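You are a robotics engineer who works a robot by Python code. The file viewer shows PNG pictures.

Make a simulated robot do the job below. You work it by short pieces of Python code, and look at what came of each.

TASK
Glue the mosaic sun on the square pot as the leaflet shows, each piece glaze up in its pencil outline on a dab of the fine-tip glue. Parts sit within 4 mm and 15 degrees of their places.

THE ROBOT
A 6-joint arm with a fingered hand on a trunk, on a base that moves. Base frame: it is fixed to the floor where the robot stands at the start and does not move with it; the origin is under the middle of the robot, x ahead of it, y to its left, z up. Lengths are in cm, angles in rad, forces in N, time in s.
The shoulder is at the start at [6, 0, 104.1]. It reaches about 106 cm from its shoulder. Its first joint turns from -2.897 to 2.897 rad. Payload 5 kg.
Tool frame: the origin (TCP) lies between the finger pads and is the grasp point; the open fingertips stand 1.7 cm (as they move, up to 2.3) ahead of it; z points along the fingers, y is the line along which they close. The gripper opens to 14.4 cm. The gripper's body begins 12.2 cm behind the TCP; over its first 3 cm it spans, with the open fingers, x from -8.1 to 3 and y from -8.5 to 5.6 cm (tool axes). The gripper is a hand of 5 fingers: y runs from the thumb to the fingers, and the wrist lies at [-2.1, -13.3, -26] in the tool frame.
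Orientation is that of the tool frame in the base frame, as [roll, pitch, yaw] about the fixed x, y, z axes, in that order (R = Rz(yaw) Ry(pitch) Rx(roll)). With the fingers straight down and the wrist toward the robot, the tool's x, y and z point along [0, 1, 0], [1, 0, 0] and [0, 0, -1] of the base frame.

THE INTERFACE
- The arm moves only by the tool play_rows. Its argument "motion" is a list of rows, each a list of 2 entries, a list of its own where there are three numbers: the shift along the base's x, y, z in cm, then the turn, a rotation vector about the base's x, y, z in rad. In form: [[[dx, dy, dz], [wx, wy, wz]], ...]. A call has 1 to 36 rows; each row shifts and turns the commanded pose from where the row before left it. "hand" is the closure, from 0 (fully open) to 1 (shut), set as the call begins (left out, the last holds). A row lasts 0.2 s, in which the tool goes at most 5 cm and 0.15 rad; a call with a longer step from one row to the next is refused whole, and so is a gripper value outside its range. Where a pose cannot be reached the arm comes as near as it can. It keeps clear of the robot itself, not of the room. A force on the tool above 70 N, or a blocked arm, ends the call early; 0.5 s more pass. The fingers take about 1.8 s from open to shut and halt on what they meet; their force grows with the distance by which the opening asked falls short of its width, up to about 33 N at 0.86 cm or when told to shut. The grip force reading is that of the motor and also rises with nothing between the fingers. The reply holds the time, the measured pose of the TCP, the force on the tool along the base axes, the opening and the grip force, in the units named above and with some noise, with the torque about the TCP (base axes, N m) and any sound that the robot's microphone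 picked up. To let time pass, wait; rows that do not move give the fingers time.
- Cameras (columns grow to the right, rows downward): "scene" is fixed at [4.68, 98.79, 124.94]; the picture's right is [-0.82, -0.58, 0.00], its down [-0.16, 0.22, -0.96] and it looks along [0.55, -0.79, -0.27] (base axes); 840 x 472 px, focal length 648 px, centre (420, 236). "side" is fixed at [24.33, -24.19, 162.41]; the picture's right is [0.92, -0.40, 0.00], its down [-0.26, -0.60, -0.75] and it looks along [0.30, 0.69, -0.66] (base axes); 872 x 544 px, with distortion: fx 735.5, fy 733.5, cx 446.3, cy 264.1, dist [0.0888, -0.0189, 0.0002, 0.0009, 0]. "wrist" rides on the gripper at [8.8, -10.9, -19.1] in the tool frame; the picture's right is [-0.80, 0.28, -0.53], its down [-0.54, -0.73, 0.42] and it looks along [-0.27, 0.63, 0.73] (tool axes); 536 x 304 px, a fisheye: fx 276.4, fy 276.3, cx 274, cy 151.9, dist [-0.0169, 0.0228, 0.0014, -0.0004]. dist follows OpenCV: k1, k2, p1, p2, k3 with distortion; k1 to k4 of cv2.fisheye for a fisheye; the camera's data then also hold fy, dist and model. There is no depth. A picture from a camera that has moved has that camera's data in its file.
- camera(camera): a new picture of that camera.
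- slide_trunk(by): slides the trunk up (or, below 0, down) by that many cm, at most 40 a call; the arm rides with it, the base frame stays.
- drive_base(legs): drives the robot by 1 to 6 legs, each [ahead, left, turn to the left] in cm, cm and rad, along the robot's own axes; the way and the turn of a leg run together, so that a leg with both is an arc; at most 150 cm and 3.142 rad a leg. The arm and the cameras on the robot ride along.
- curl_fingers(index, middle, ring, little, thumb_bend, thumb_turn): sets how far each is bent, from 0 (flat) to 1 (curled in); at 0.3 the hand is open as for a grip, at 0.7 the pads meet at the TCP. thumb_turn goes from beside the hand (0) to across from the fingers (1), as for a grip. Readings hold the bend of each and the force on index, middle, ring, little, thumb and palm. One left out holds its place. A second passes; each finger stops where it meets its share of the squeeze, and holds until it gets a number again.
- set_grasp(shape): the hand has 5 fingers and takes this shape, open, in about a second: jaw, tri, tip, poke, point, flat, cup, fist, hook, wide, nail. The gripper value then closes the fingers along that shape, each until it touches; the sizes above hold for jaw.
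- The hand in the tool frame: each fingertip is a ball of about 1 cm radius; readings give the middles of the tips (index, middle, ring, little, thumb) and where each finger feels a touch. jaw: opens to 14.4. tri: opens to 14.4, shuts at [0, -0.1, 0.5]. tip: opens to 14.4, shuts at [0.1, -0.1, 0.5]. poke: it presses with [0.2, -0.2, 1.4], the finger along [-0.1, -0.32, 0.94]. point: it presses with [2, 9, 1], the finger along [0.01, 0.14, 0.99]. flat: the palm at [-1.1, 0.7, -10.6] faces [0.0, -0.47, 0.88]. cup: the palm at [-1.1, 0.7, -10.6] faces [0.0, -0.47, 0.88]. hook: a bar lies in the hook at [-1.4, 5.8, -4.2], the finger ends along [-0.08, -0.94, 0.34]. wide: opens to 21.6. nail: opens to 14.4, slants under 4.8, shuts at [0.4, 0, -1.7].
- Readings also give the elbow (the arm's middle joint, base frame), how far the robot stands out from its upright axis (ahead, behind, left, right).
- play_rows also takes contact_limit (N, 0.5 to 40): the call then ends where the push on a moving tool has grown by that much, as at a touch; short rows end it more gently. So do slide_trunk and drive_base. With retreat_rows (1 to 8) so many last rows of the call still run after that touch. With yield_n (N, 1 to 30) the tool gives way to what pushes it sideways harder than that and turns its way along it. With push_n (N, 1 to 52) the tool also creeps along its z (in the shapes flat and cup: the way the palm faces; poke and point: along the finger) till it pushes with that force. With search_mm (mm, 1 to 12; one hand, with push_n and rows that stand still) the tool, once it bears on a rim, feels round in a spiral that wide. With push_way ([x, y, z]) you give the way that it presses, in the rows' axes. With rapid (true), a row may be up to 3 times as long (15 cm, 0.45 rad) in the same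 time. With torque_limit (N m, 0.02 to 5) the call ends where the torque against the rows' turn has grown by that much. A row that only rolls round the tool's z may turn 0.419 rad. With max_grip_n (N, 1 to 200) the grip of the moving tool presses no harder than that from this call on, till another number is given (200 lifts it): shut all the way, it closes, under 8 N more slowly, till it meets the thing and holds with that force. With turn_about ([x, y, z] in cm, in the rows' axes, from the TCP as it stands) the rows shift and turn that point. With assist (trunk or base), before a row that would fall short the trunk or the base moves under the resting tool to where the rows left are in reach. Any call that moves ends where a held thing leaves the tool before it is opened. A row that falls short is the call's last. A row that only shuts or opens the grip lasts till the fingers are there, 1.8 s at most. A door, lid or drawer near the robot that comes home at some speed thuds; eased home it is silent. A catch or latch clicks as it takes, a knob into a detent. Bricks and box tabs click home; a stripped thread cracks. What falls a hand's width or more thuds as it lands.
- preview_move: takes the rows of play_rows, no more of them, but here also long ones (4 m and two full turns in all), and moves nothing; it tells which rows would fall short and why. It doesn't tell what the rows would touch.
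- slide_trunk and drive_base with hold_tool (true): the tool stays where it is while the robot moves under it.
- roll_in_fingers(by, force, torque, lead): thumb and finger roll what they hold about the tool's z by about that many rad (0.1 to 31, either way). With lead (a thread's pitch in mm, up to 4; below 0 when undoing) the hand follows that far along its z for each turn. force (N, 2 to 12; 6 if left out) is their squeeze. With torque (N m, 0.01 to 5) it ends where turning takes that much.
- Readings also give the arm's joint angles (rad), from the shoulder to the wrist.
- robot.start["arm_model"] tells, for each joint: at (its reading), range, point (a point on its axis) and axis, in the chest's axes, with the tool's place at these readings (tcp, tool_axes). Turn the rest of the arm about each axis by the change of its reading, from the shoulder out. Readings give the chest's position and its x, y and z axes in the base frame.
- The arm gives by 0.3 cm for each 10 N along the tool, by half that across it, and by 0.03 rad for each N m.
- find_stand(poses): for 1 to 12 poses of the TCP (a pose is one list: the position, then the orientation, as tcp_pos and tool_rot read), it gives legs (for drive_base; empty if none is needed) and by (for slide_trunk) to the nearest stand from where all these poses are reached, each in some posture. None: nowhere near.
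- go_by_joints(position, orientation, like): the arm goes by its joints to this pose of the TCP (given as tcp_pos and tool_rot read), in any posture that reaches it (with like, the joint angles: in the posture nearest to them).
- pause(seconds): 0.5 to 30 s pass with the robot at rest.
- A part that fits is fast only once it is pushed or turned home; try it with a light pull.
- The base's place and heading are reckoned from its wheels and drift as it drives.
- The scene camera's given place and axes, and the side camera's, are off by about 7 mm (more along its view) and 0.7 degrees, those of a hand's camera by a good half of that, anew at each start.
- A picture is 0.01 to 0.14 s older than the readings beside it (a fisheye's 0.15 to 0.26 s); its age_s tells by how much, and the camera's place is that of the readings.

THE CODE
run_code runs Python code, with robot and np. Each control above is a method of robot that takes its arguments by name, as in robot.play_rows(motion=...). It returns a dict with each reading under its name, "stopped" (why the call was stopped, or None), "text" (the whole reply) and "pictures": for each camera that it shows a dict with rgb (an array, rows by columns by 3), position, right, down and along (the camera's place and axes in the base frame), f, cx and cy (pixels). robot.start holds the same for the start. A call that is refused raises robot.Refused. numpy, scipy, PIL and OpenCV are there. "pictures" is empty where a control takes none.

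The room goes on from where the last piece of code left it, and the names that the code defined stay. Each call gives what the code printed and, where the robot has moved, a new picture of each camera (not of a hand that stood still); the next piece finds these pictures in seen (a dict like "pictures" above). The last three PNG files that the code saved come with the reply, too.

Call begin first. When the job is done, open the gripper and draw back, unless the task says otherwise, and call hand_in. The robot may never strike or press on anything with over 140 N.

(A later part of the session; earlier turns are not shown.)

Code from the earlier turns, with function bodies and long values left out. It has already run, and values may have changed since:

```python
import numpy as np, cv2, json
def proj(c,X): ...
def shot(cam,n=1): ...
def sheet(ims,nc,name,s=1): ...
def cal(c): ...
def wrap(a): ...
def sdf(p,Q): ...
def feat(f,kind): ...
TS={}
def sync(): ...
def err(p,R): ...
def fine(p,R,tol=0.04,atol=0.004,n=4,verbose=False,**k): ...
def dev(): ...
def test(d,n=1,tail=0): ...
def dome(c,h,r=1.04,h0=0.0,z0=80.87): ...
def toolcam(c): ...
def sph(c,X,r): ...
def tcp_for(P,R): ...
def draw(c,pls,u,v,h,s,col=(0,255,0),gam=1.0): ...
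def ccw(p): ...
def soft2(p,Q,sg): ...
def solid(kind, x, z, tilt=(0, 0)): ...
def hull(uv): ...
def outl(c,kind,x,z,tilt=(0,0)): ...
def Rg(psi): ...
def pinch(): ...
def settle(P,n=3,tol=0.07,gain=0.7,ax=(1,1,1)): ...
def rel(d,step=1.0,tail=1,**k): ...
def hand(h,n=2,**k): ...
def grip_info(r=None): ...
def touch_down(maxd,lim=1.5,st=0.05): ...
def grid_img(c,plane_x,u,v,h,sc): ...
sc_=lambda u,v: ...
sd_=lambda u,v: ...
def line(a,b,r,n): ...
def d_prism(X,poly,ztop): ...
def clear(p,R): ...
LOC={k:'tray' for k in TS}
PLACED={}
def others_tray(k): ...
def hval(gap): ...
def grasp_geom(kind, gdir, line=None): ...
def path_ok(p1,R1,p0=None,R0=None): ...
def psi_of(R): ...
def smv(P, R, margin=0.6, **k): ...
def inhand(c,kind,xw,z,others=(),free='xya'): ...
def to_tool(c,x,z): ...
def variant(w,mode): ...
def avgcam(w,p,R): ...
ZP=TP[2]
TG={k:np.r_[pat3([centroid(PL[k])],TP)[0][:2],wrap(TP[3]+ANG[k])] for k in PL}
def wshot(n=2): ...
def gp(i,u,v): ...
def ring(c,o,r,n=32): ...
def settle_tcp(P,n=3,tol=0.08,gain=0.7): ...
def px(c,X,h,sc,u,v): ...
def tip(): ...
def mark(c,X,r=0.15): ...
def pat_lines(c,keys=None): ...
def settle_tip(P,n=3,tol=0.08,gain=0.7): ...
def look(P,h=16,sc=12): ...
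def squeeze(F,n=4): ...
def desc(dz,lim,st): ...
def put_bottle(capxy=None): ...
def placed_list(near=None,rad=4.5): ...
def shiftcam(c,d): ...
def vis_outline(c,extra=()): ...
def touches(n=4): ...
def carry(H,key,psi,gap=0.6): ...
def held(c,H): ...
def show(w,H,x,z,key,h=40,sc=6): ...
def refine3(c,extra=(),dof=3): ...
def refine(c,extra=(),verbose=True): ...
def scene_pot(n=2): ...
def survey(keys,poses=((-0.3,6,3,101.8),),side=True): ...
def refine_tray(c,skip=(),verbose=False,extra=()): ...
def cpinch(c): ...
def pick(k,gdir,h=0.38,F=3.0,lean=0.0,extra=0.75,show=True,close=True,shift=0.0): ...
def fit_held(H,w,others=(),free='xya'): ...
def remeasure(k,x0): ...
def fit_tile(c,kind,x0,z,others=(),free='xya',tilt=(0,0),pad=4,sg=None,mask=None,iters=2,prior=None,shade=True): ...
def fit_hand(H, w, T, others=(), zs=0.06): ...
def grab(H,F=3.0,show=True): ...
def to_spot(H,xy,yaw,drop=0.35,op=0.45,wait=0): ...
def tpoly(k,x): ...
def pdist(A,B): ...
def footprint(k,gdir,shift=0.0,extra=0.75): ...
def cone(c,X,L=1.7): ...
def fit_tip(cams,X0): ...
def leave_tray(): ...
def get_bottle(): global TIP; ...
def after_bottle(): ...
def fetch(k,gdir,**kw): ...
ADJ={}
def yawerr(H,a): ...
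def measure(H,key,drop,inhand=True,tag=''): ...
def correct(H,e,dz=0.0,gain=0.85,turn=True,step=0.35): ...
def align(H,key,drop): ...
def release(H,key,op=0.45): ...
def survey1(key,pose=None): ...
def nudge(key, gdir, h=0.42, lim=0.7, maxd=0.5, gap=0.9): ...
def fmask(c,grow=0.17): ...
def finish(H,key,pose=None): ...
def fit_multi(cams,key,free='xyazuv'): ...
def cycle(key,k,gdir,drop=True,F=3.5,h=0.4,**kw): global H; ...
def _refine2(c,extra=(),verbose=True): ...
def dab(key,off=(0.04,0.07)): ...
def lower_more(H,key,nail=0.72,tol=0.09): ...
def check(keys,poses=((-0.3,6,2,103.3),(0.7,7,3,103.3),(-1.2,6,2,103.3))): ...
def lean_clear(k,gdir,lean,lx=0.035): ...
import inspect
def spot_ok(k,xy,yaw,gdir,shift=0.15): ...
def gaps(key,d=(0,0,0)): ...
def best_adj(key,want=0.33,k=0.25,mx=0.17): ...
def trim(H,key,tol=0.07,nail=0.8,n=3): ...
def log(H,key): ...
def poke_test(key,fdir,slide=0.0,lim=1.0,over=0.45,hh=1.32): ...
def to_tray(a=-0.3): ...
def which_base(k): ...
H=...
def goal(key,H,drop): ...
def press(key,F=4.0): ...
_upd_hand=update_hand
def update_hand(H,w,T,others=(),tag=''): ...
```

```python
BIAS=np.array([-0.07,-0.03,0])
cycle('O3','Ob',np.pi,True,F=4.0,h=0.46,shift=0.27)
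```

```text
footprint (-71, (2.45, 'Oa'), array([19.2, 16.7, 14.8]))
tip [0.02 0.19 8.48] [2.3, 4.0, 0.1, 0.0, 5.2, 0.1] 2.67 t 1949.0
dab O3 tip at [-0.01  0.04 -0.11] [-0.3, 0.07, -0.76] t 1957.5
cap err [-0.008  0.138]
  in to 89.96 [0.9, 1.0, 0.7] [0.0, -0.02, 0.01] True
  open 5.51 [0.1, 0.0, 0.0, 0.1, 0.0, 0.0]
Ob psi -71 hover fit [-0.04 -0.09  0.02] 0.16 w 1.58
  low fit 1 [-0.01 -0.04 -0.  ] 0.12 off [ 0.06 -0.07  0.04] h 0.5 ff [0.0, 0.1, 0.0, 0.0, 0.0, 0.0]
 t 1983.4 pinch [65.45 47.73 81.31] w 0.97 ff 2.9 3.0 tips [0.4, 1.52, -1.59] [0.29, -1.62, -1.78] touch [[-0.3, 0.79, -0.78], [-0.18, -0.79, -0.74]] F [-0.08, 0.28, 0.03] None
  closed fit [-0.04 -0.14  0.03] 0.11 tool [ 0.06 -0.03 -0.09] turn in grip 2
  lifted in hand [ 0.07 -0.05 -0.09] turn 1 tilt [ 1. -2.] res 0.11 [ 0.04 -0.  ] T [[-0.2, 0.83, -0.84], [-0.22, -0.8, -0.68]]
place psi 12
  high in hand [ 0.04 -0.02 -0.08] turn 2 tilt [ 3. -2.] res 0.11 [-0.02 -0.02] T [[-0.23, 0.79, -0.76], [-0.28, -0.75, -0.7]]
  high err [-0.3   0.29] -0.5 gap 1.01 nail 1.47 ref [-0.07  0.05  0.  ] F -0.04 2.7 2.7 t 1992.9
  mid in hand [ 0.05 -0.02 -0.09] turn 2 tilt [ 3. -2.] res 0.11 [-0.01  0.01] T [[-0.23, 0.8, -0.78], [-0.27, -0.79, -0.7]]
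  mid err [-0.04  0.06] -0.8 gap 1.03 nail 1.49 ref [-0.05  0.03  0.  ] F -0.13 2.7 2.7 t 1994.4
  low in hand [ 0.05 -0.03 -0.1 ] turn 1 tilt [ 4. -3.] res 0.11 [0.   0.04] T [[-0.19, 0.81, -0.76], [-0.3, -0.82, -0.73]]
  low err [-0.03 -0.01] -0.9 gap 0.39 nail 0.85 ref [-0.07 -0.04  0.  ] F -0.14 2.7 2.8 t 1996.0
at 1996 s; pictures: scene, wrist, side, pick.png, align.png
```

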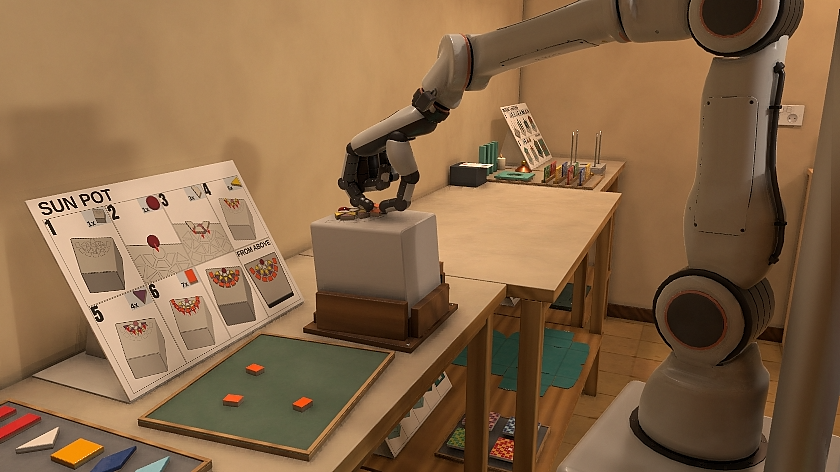

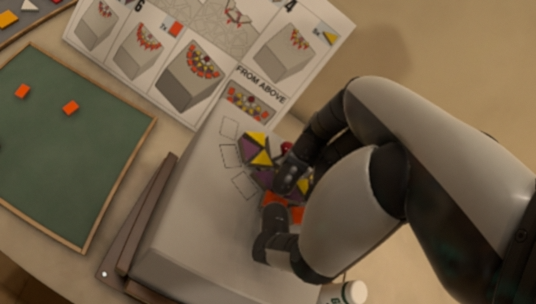

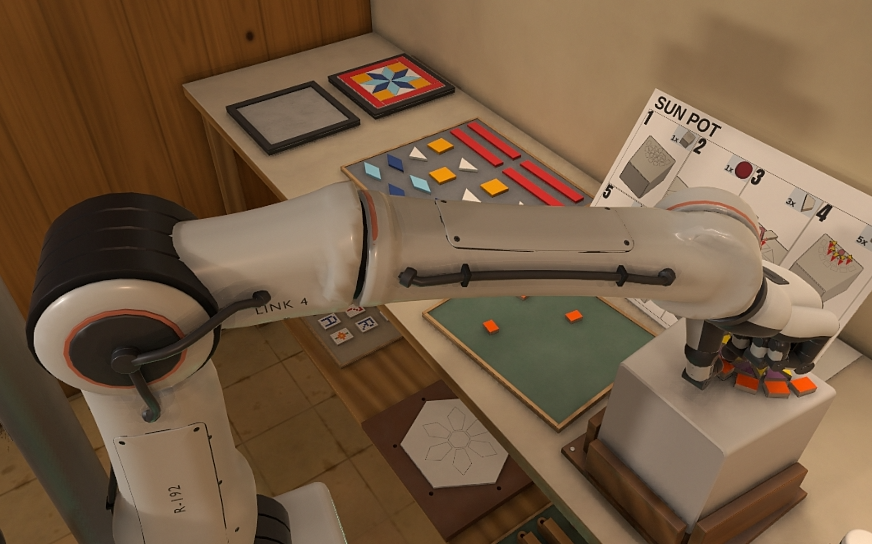

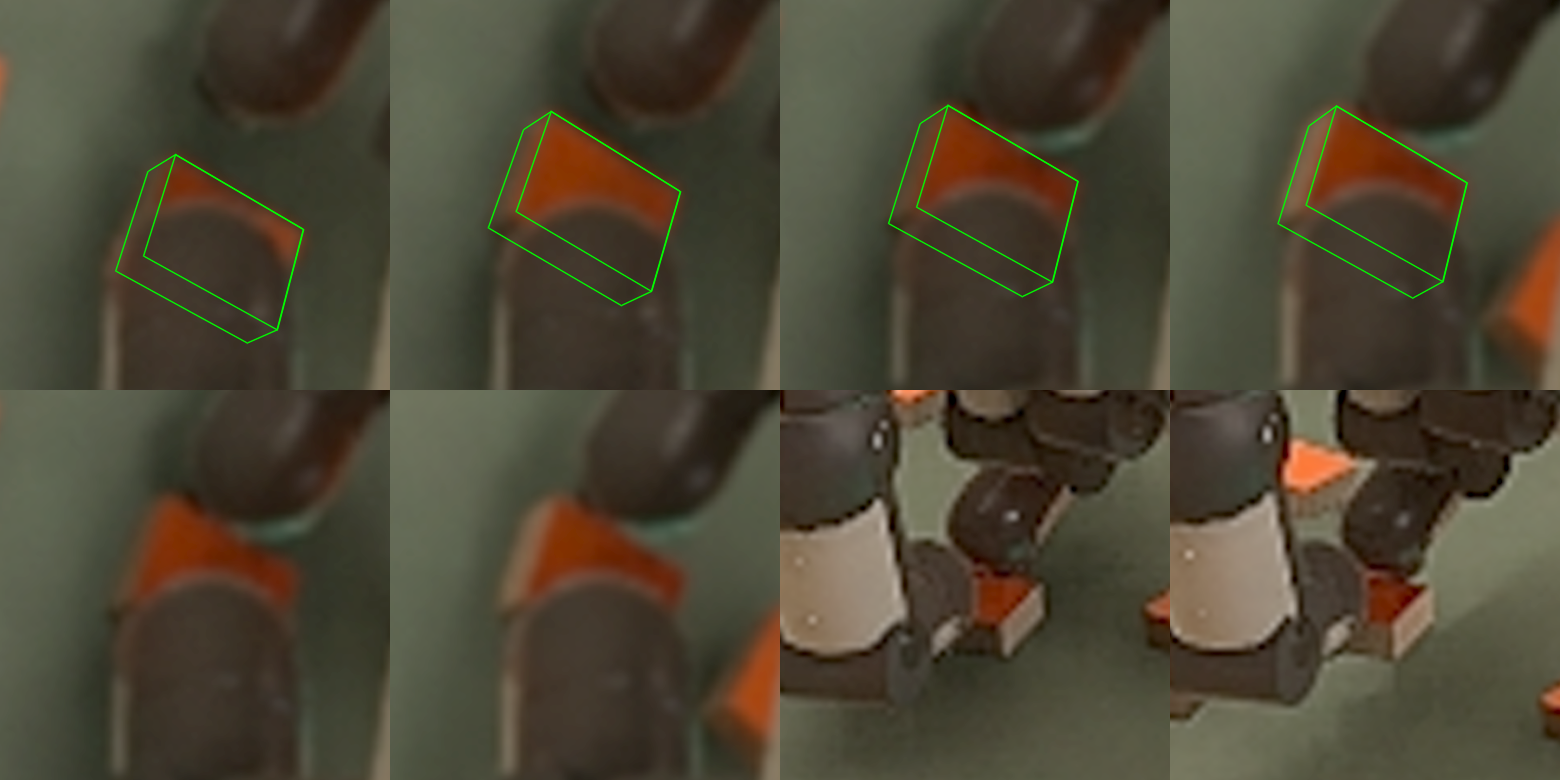

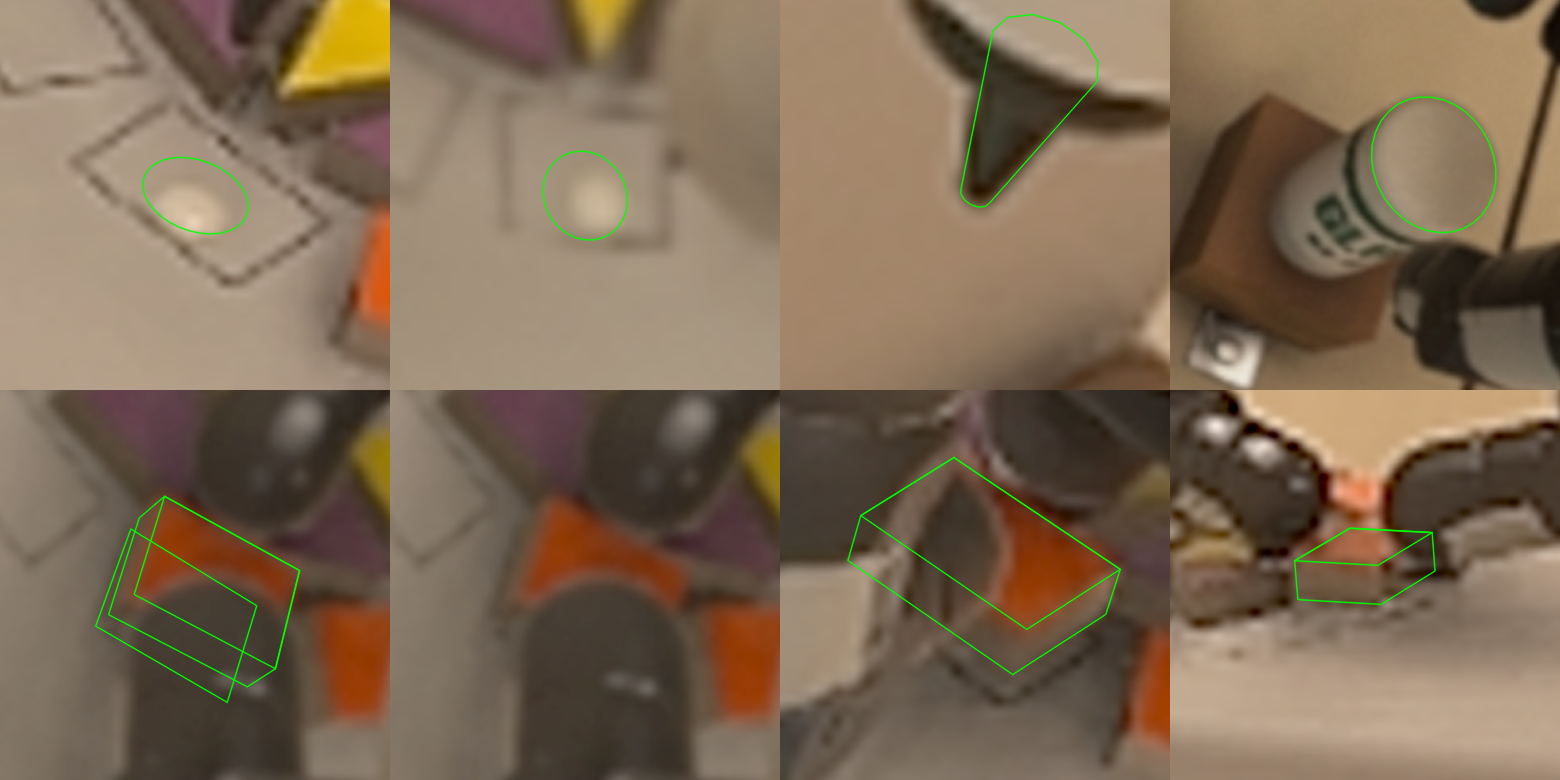

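```python
trim(H,'O3',nail=0.78,tol=0.06,n=1);finish(H,'O3');log(H,'O3')
```

```text
last err [-0.04 -0.  ] -0.9 gap 0.39 nail 0.85 ref [-0.06 -0.03  0.  ] F -0.2 2.6 2.8 t 1996.5
  pred [0.05 0.08]
released O3 t 1998.0 dab age 40 ff 0.0 0.0
SET O3 off [ 0.04 -0.02] |0.05| turn 2.4 tilt [-2.  0.] res 0.13
  pressed [3.8, 0.1, 0.0, 0.0, 0.1, 0.1] Fz 3.65 at [0.11 0.12 0.81] t 2007.7
SET O3 off [ 0.05 -0.05] |0.07| turn 2.6 tilt [-0.  0.] res 0.13
  release shift in tool axes ('O3', [0.05, -0.03, -0.09], [-0.11, -0.03])
at 2010 s; pictures: scene, wrist, side, set.png
```

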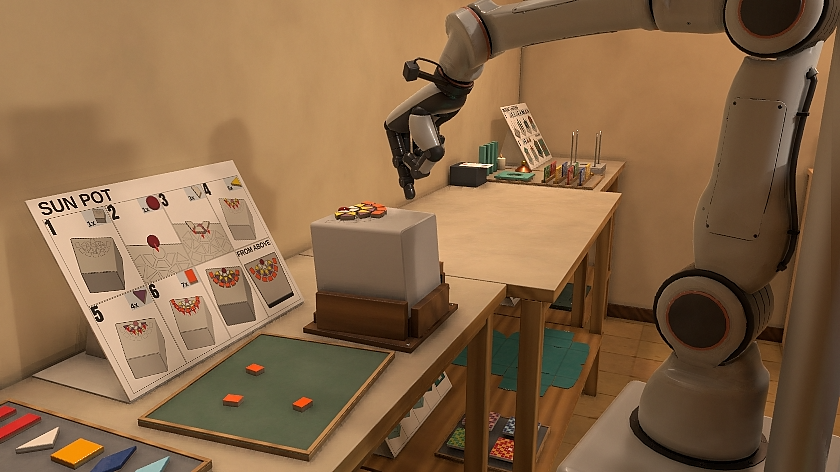

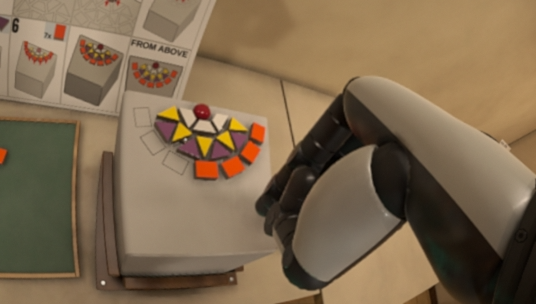

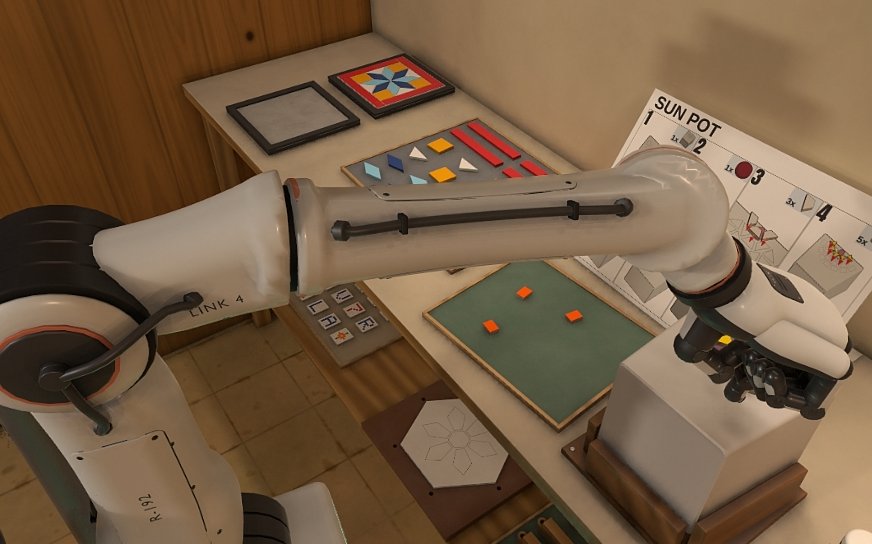

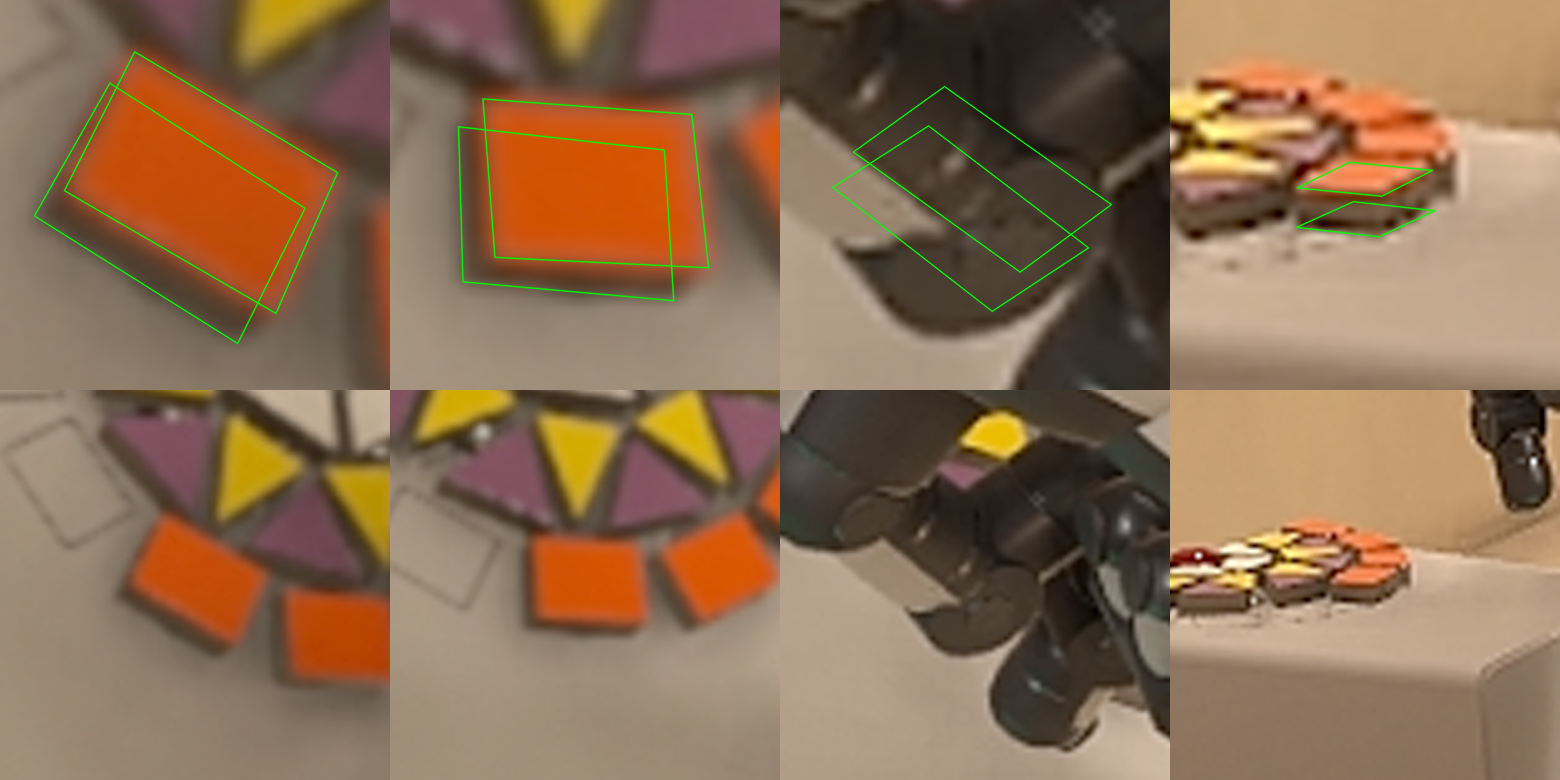

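```python
BIAS=np.array([-0.08,-0.03,0]);ADJ['O2']=np.array([-0.02,0,np.radians(-1.5)])
cycle('O2','Oc',np.pi,True,F=4.0,h=0.46,shift=0.27)
```

```text
footprint (5, (4.9, 'Oa'), array([17. , 15. , 14.3]))
tip [0.01 0.18 8.63] [3.4, 3.0, 0.0, 0.0, 5.9, 0.1] 2.68 t 2023.1
dab O2 tip at [ 0.13  0.02 -0.2 ] [0.08, -0.08, -0.74] t 2033.0
cap err [-0.134  0.204]
  in to 89.96 [1.4, -0.1, 0.4] [0.01, -0.07, -0.01] True
  open 5.44 [0.1, 0.0, 0.1, 0.0, 0.0, 0.1]
Oc psi 5 hover fit [0.   0.04 0.01] 0.1 w 1.61
  low fit 1 [ 0.03 -0.04 -0.  ] 0.12 off [0.01 0.09 0.02] h 0.47 ff [0.0, 0.1, 0.0, 0.0, 0.0, 0.0]
 t 2058.1 pinch [61.46 45.12 81.44] w 0.87 ff 3.6 3.9 tips [0.38, 1.48, -1.52] [0.34, -1.69, -1.73] touch [[-0.22, 0.71, -0.66], [-0.23, -0.84, -0.74]] F [-0.1, -0.04, 0.29] None
  closed fit [ 0.1  -0.03 -0.02] 0.11 tool [ 0.05  0.07 -0.05] turn in grip -1
  lifted in hand [ 0.05 -0.01 -0.03] turn 2 tilt [1. 3.] res 0.1 [0.02 0.02] T [[-0.14, 0.81, -0.67], [-0.33, -0.81, -0.7]]
place psi -14
  high in hand [ 0.07  0.02 -0.03] turn 0 tilt [3. 1.] res 0.14 [-0.03  0.02] T [[-0.22, 0.8, -0.7], [-0.23, -0.77, -0.72]]
  high err [-0.4   0.36] -1.4 gap 1.0 nail 1.51 ref [-0.02 -0.02  0.  ] F 0.11 3.9 3.9 t 2067.0
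  mid in hand [ 0.07  0.01 -0.04] turn 0 tilt [2. 1.] res 0.14 [-0.01  0.04] T [[-0.18, 0.81, -0.69], [-0.23, -0.8, -0.7]]
  mid err [-0.06 -0.04] -1.2 gap 0.97 nail 1.47 ref [-0.1   0.06  0.  ] F 0.42 3.9 3.9 t 2068.3
  low in hand [ 0.07  0.03 -0.05] turn 0 tilt [3. 1.] res 0.13 [-0.04  0.02] T [[-0.2, 0.8, -0.71], [-0.22, -0.77, -0.7]]
  low err [0.01 0.07] -1.2 gap 0.44 nail 0.94 ref [ 0.01 -0.03  0.  ] F 0.3 3.8 3.9 t 2069.8
  low err [-0.07  0.05] -1.3 gap 0.33 nail 0.83 ref [ 0.12 -0.03  0.  ] F 0.1 3.8 3.8 t 2070.3
at 2070 s; pictures: scene, wrist, side, pick.png, align.png
```

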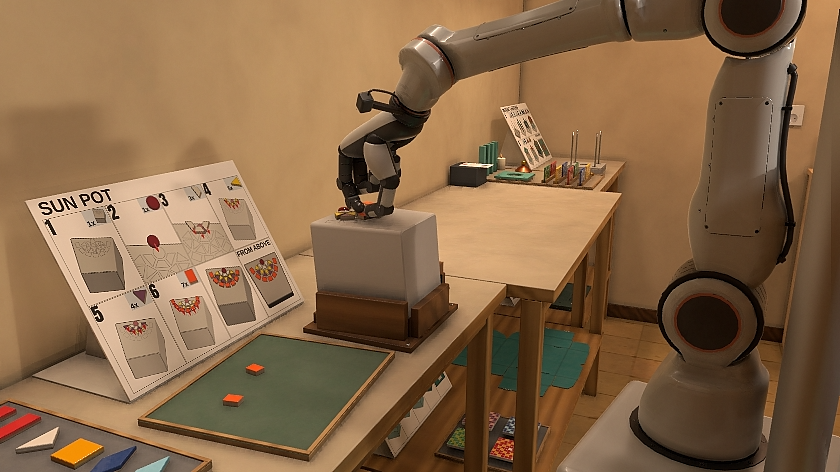

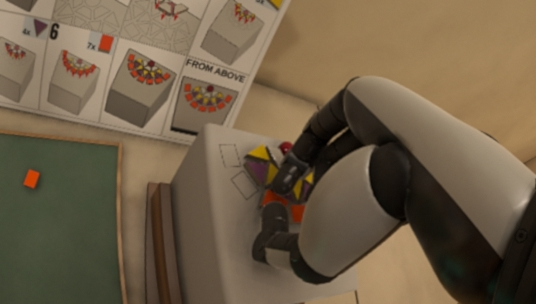

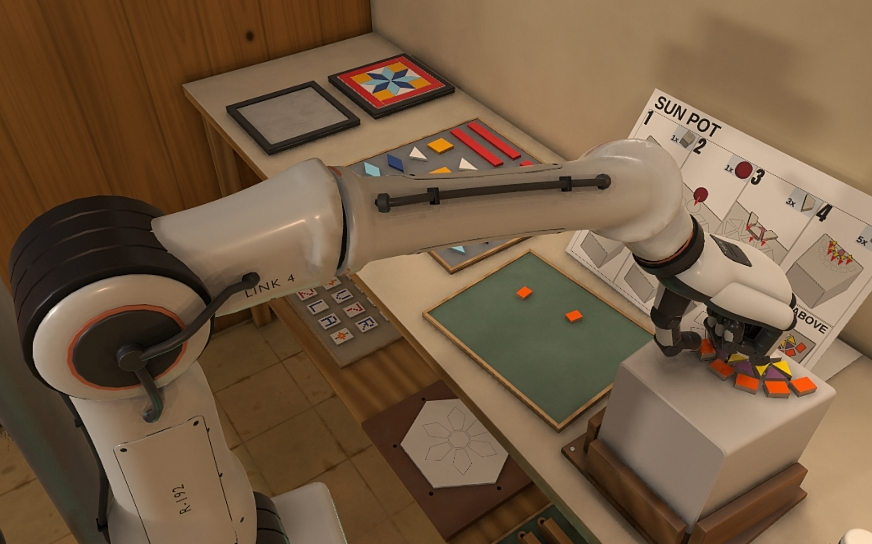

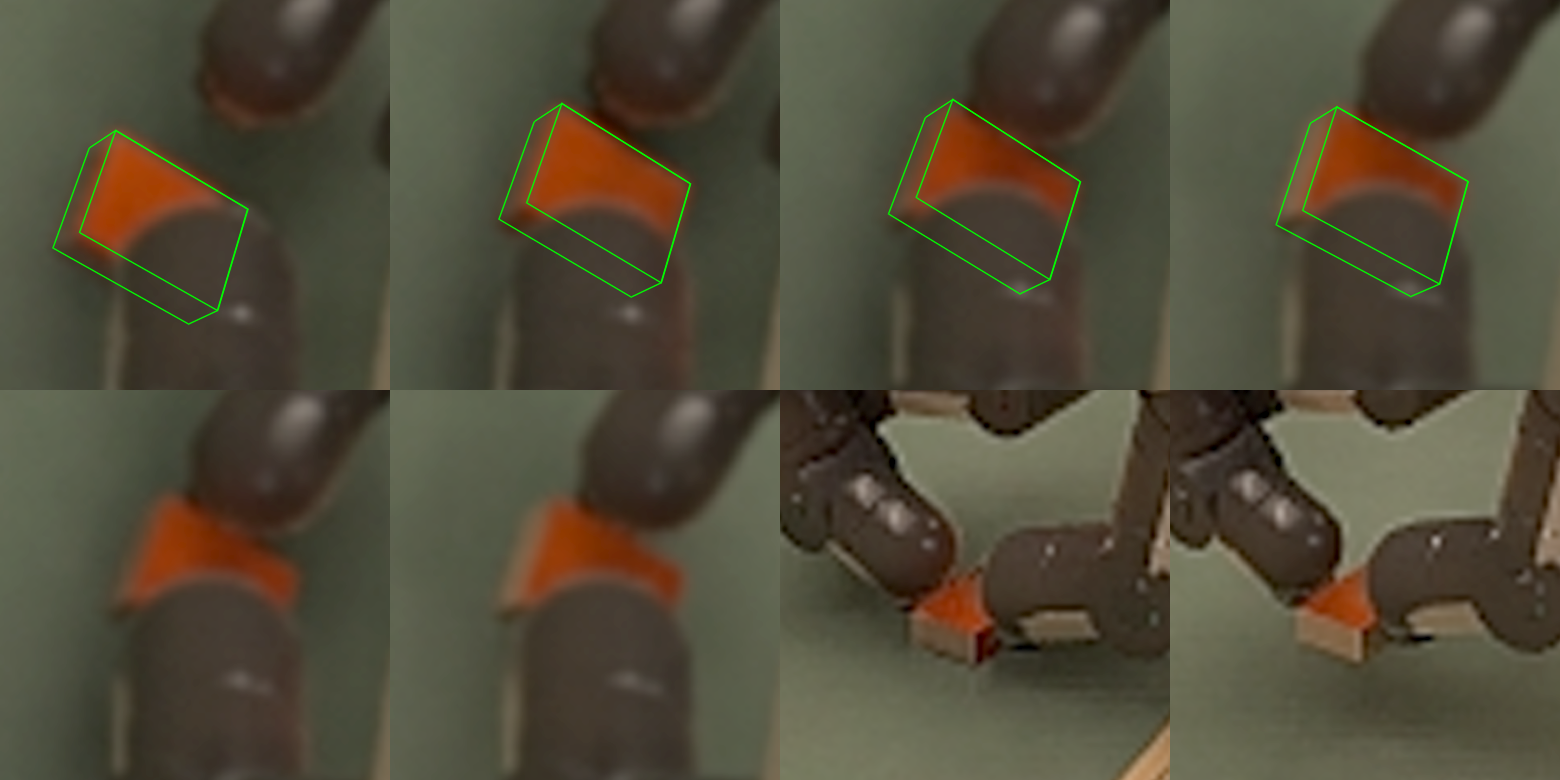

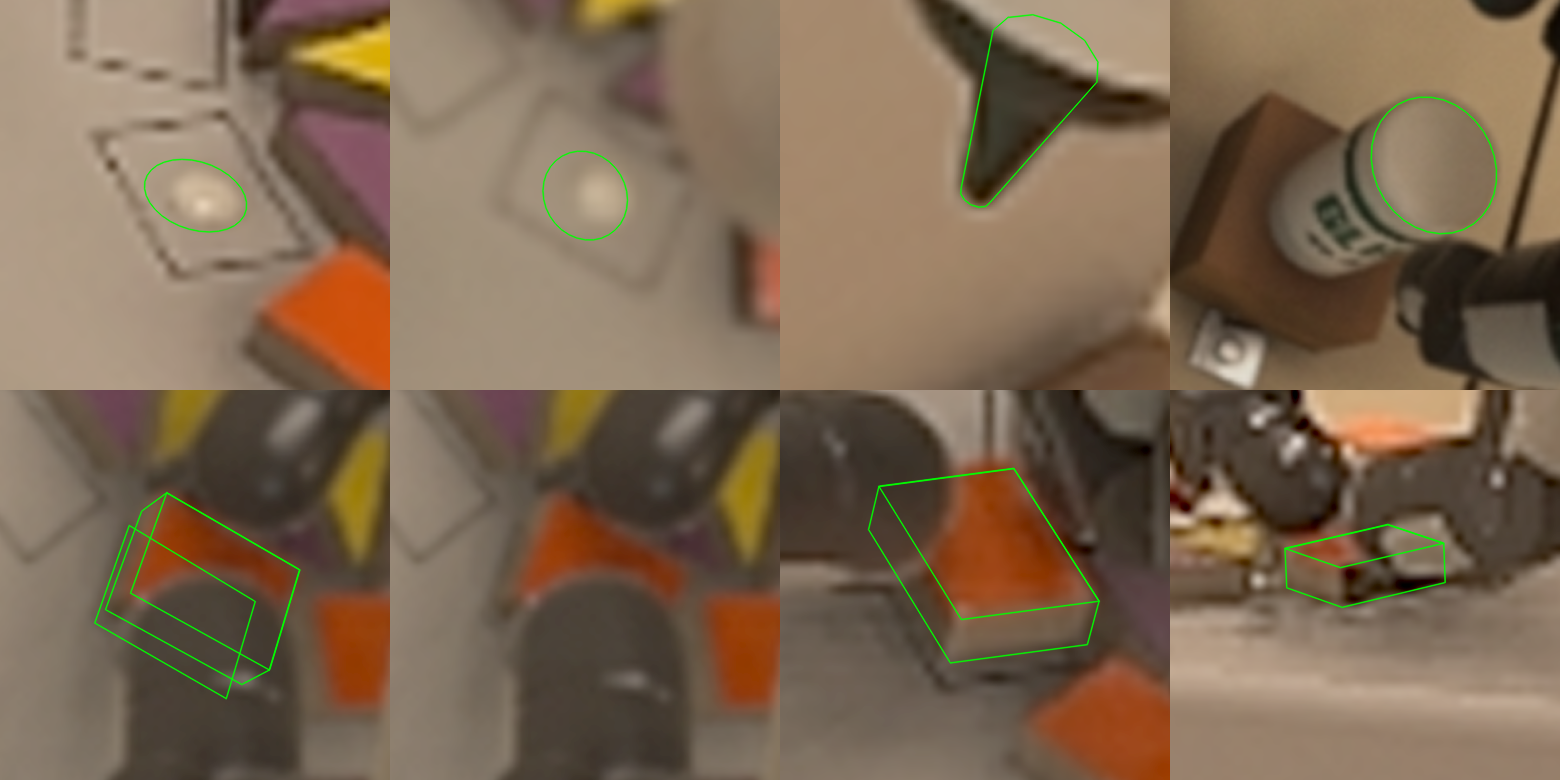

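```python
trim(H,'O2',nail=0.8,tol=0.06,n=1);finish(H,'O2');log(H,'O2')
print(gaps('O1'),best_adj('O1'))
```

```text
last err [-0.01  0.  ] -1.3 gap 0.33 nail 0.83 ref [0.07 0.03 0.  ] F -1.1 3.9 3.9 t 2070.8
  pred [0.04 0.07]
released O2 t 2072.2 dab age 39 ff 0.1 0.1
SET O2 off [-0.02 -0.03] |0.04| turn 0.6 tilt [-0. -2.] res 0.17
  pressed [4.9, 0.1, 0.1, 0.0, 0.0, 0.0] Fz 5.02 at [0.11 0.03 0.75] t 2081.2
SET O2 off [-0.04 -0.02] |0.04| turn 1.0 tilt [ 0. -0.] res 0.15
  release shift in tool axes ('O2', [0.07, 0.03, -0.04], [-0.11, -0.05])
{'Y1': 0.6, 'P0': 0.25, 'O0?': 0.47, 'O2': 0.5} [-0.04  0.04  0.  ]
at 2083 s; pictures: scene, wrist, side, set.png
```

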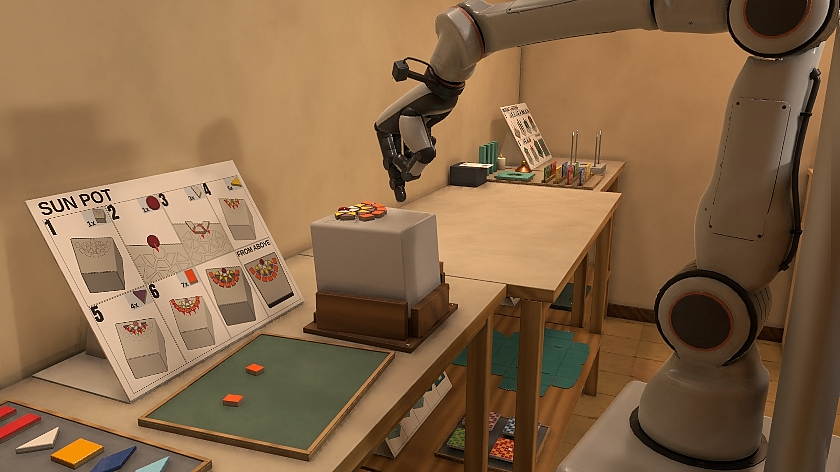

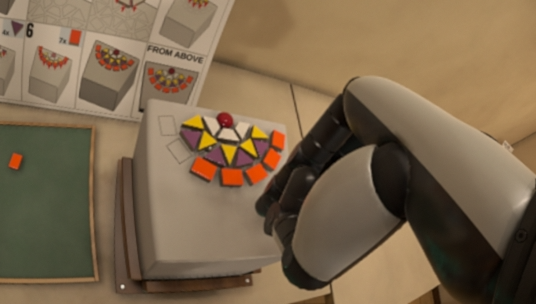

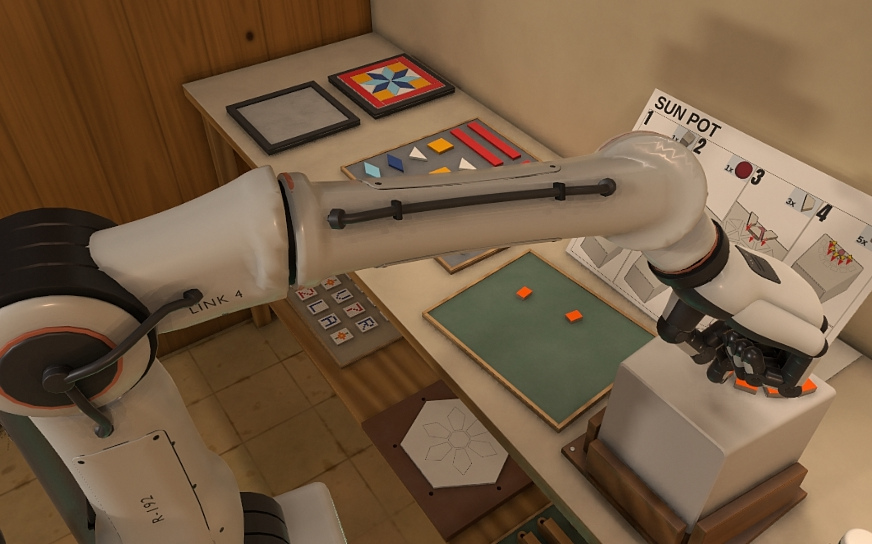

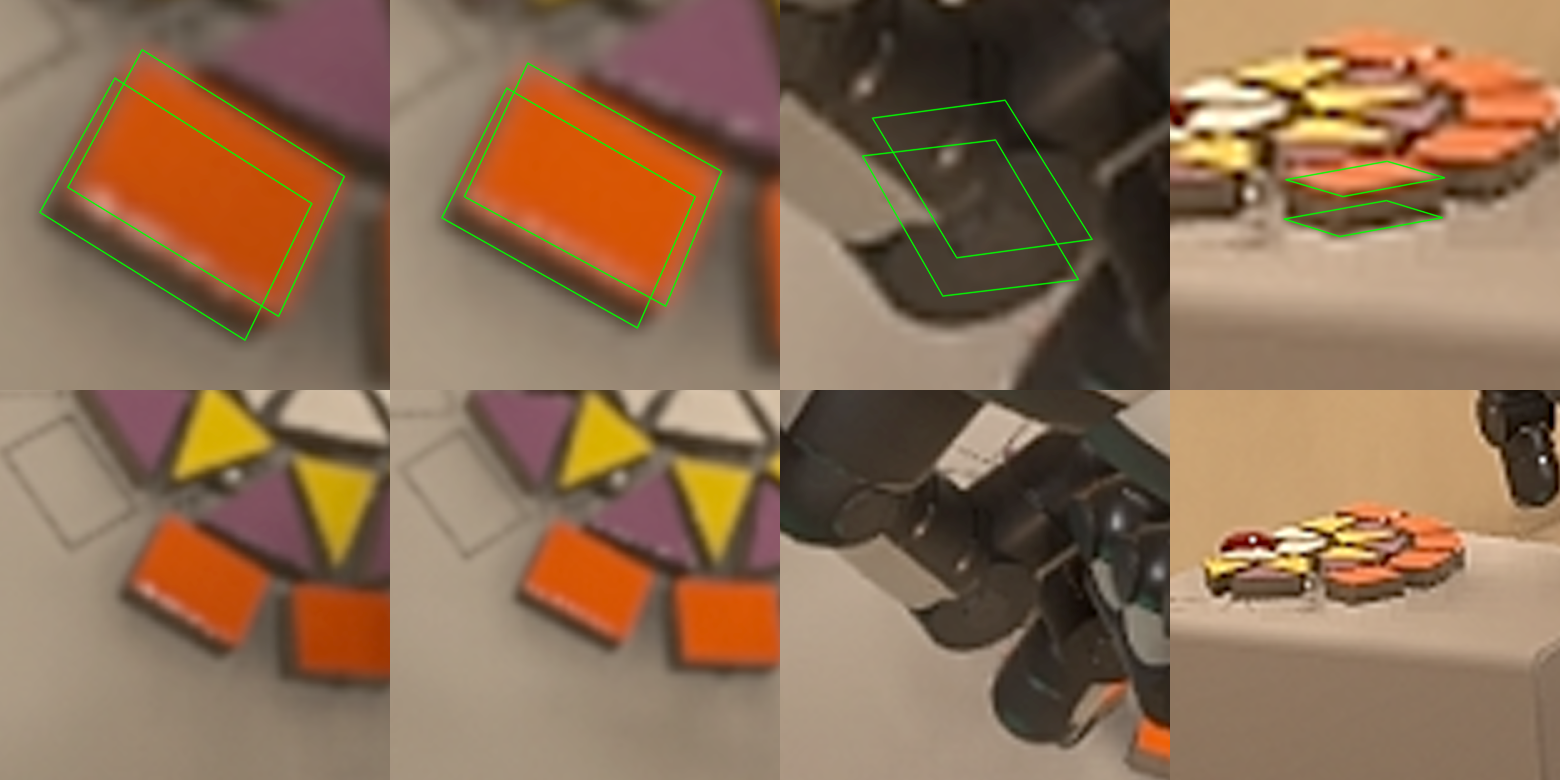

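```python
BIAS=np.array([-0.09,-0.03,0]);ADJ['O1']=np.array([-0.04,0.04,np.radians(-1.5)])
cycle('O1','Oa',0.0,True,F=4.0,h=0.46,shift=0.27)
```

```text
footprint (-67, (4.56, 'Oe'), array([19.6, 17.1, 10.5]))
tip [0.02 0.26 8.42] [3.0, 1.9, 0.1, 0.0, 5.0, 0.0] 2.74 t 2096.2
dab O1 tip at [-0.02  0.1  -0.18] [-0.2, -0.14, -0.38] t 2105.2
cap err [-0.021 -0.01 ]
  in to 91.09 [1.2, -1.0, -1.3] [0.03, -0.05, 0.0] True
  in to 91.1 [1.0, 0.5, -0.6] [0.0, -0.06, 0.06] True
  in to 91.0 [1.7, 0.6, -0.4] [0.02, -0.06, -0.02] True
  in to 89.99 [1.8, 0.3, 0.4] [0.04, -0.07, 0.03] True
  open 5.4 [0.1, 0.0, 0.0, 0.0, 0.1, 0.0]
Oa psi -67 hover fit [0.11 0.07 0.01] 0.12 w 1.56
  low fit 1 [-0.02 -0.04  0.01] 0.12 off [-0.02 -0.06  0.01] h 0.47 ff [0.0, 0.1, 0.0, 0.0, 0.0, 0.0]
 t 2138.0 pinch [70.05 49.7  81.36] w 1.01 ff 2.8 2.8 tips [0.39, 1.43, -1.57] [0.32, -1.71, -1.89] touch [[-0.23, 0.73, -0.75], [-0.32, -0.93, -0.65]] F [0.05, 0.02, 0.07] None
  closed fit [-0.02 -0.12  0.02] 0.11 tool [-0.07 -0.01 -0.06] turn in grip 1
  lifted in hand [-0.03 -0.08 -0.11] turn 1 tilt [ 0. -2.] res 0.11 [-0.05 -0.  ] T [[-0.21, 0.68, -0.79], [-0.31, -0.85, -0.69]]
place psi -40
  high in hand [ 0.   -0.04 -0.09] turn 0 tilt [-0. -1.] res 0.11 [0.02 0.02] T [[-0.18, 0.8, -0.81], [-0.19, -0.83, -0.7]]
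  high err [-0.48  0.41] -1.6 gap 1.48 nail 1.94 ref [0.   0.01 0.  ] F -0.29 2.9 2.9 t 2146.6
  mid in hand [-0.   -0.03 -0.07] turn -1 tilt [-1.  3.] res 0.12 [0.03 0.03] T [[-0.24, 0.84, -0.76], [-0.2, -0.82, -0.69]]
  mid err [-0.04 -0.  ] -1.5 gap 0.97 nail 1.43 ref [0.01 0.   0.  ] F -0.17 2.9 2.9 t 2148.1
  low in hand [ 0.   -0.01 -0.09] turn -1 tilt [-0.  0.] res 0.11 [0.01 0.04] T [[-0.23, 0.82, -0.78], [-0.2, -0.82, -0.71]]
  low err [ 0.03 -0.12] -1.3 gap 0.39 nail 0.85 ref [0. 0. 0.] F -0.01 2.9 2.9 t 2149.6
  low err [-0.06  0.08] -1.3 gap 0.5 nail 0.96 ref [0. 0. 0.] F -0.6 2.9 2.8 t 2150.1
  low err [-0.03  0.1 ] -1.3 gap 0.37 nail 0.83 ref [0. 0. 0.] F -0.4 2.9 2.9 t 2150.7
  low err [-0.03  0.11] -1.3 gap 0.37 nail 0.83 ref [0. 0. 0.] F -0.3 2.9 2.9 t 2151.2
at 2151 s; pictures: scene, wrist, side, pick.png, align.png
```

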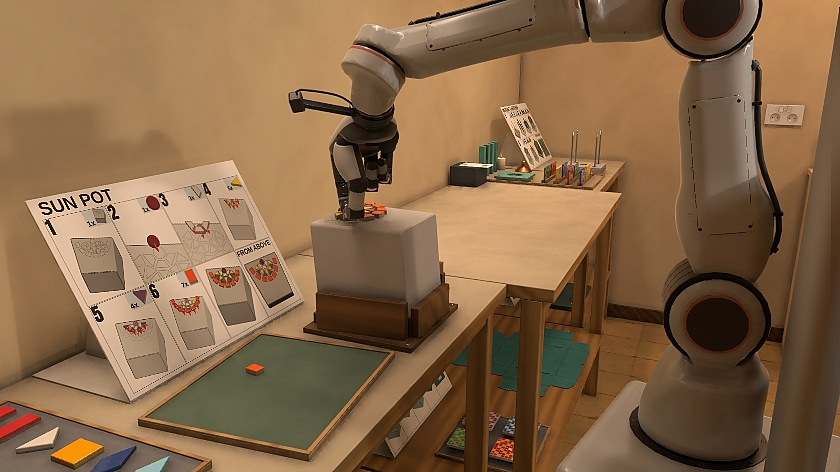

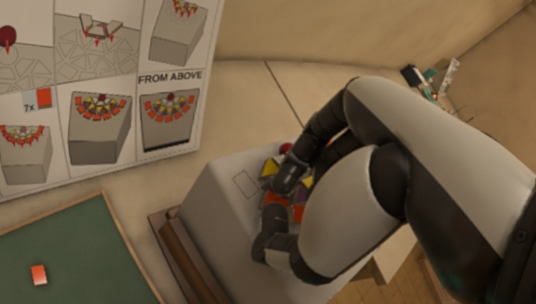

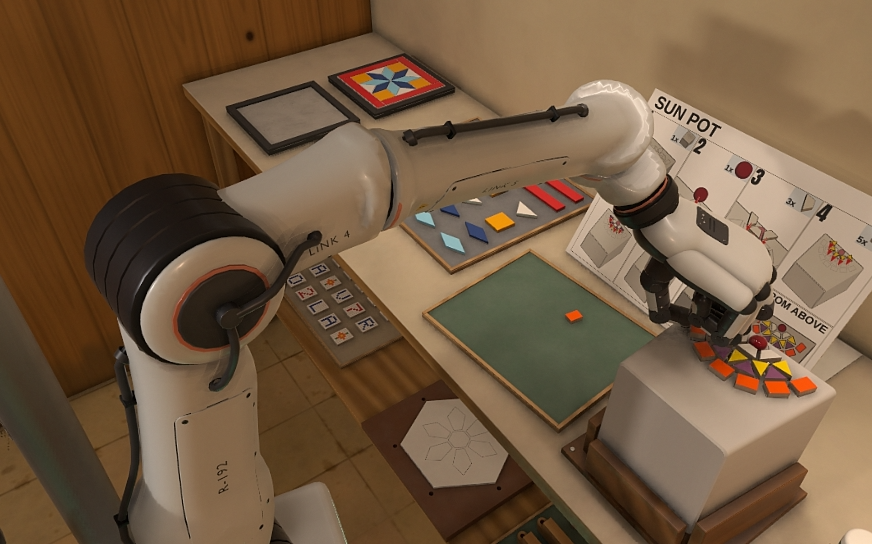

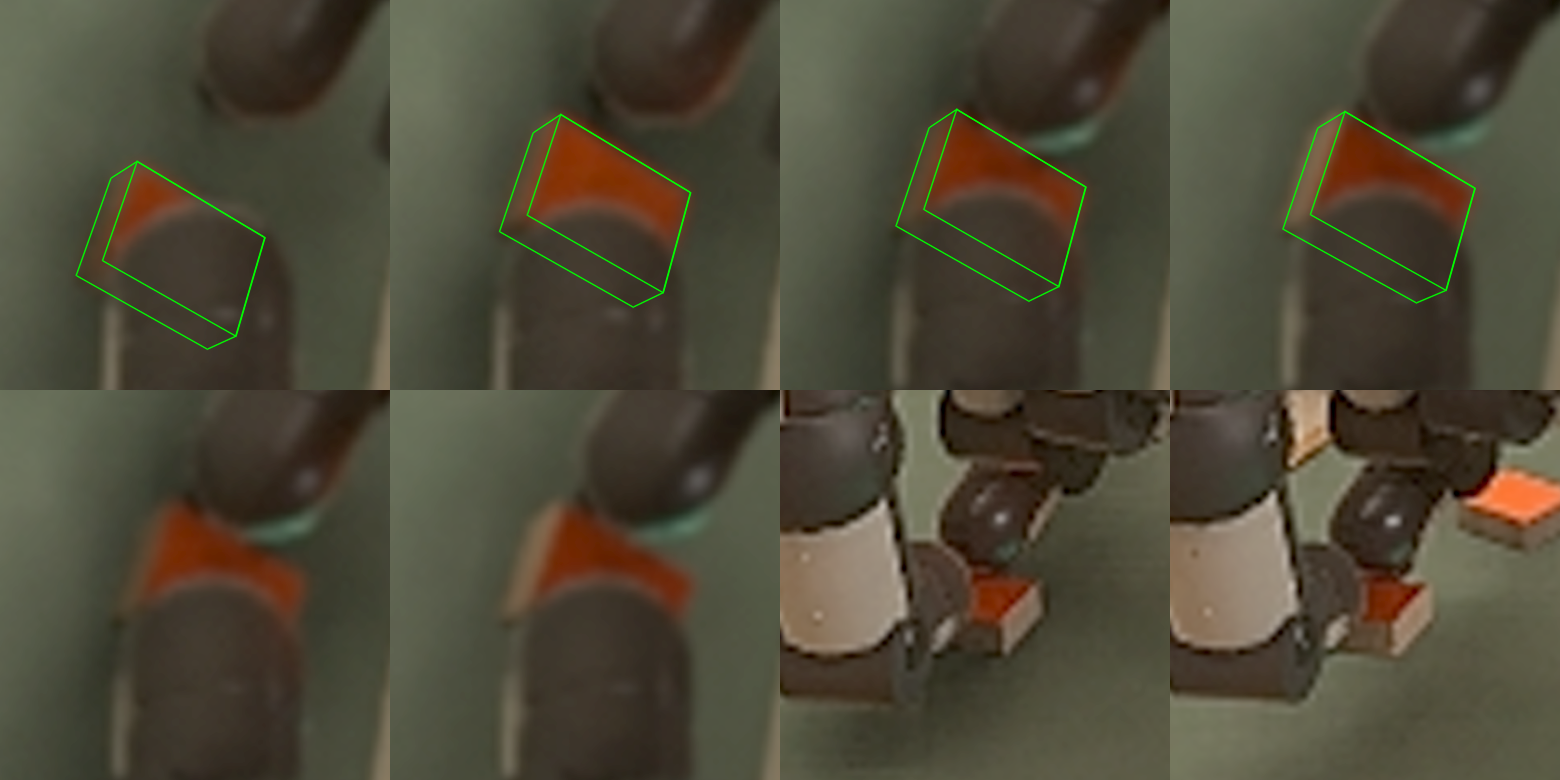

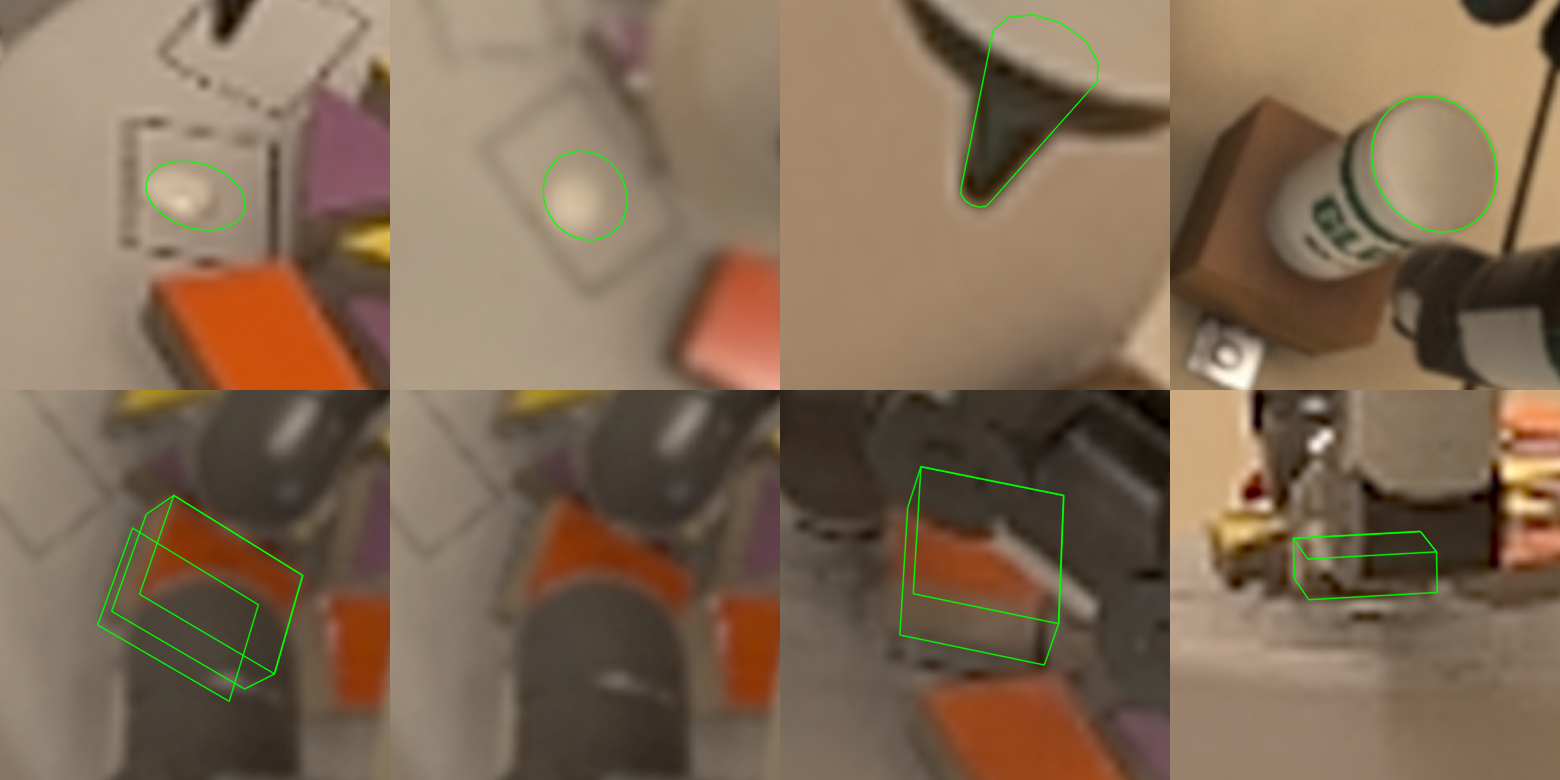

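```python
src=inspect.getsource(_refine2).replace('len(X)>=45','len(X)>=24');exec(src);REF_SRC=src
w,x,z,e=measure(H,'O1',True,False,'re');H['last']=(w,x,z)
print(len(vis_outline(w,[('O',x,z)])),x[:2]-TG['O1'][:2],gaps('O1',np.r_[x[:2]-TG['O1'][:2],0]))
L=[outl(w,k[0],PLACED[k],ZP)[0] for k in('Y0','P0','O2','P1')]+outl(w,'O',x,z)[:1]+pat_lines(w,['O0'])
s=cal(shot('side',3));f,q=fit_tile(s,'O',PLACED['O2'],ZP,[o for o in placed_list(PLACED['O2']) if o[1] is not PLACED['O2']],pad=2);print(f[:3]-PLACED['O2'])
sheet([draw(w,L,265,200,48,8,gam=0.7),draw(s,outl(s,'O',x,z)+outl(s,'O',PLACED['O2'],ZP)+pat_lines(s,['O1']),*proj(s,np.r_[x[:2],z])[0],24,16,gam=0.7)],2,'b.png')
```

```text
re err [0.04 0.03] -1.3 gap 0.37 nail 0.83 ref [-0.06  0.08  0.  ] F -0.3 2.9 2.9 t 2151.2
44 [0.003 0.06 ] {'Y1': 0.63, 'P0': 0.29, 'O0?': 0.44, 'O2': 0.55}
[0.052 0.012 0.017]
at 2151 s; pictures: b.png
```

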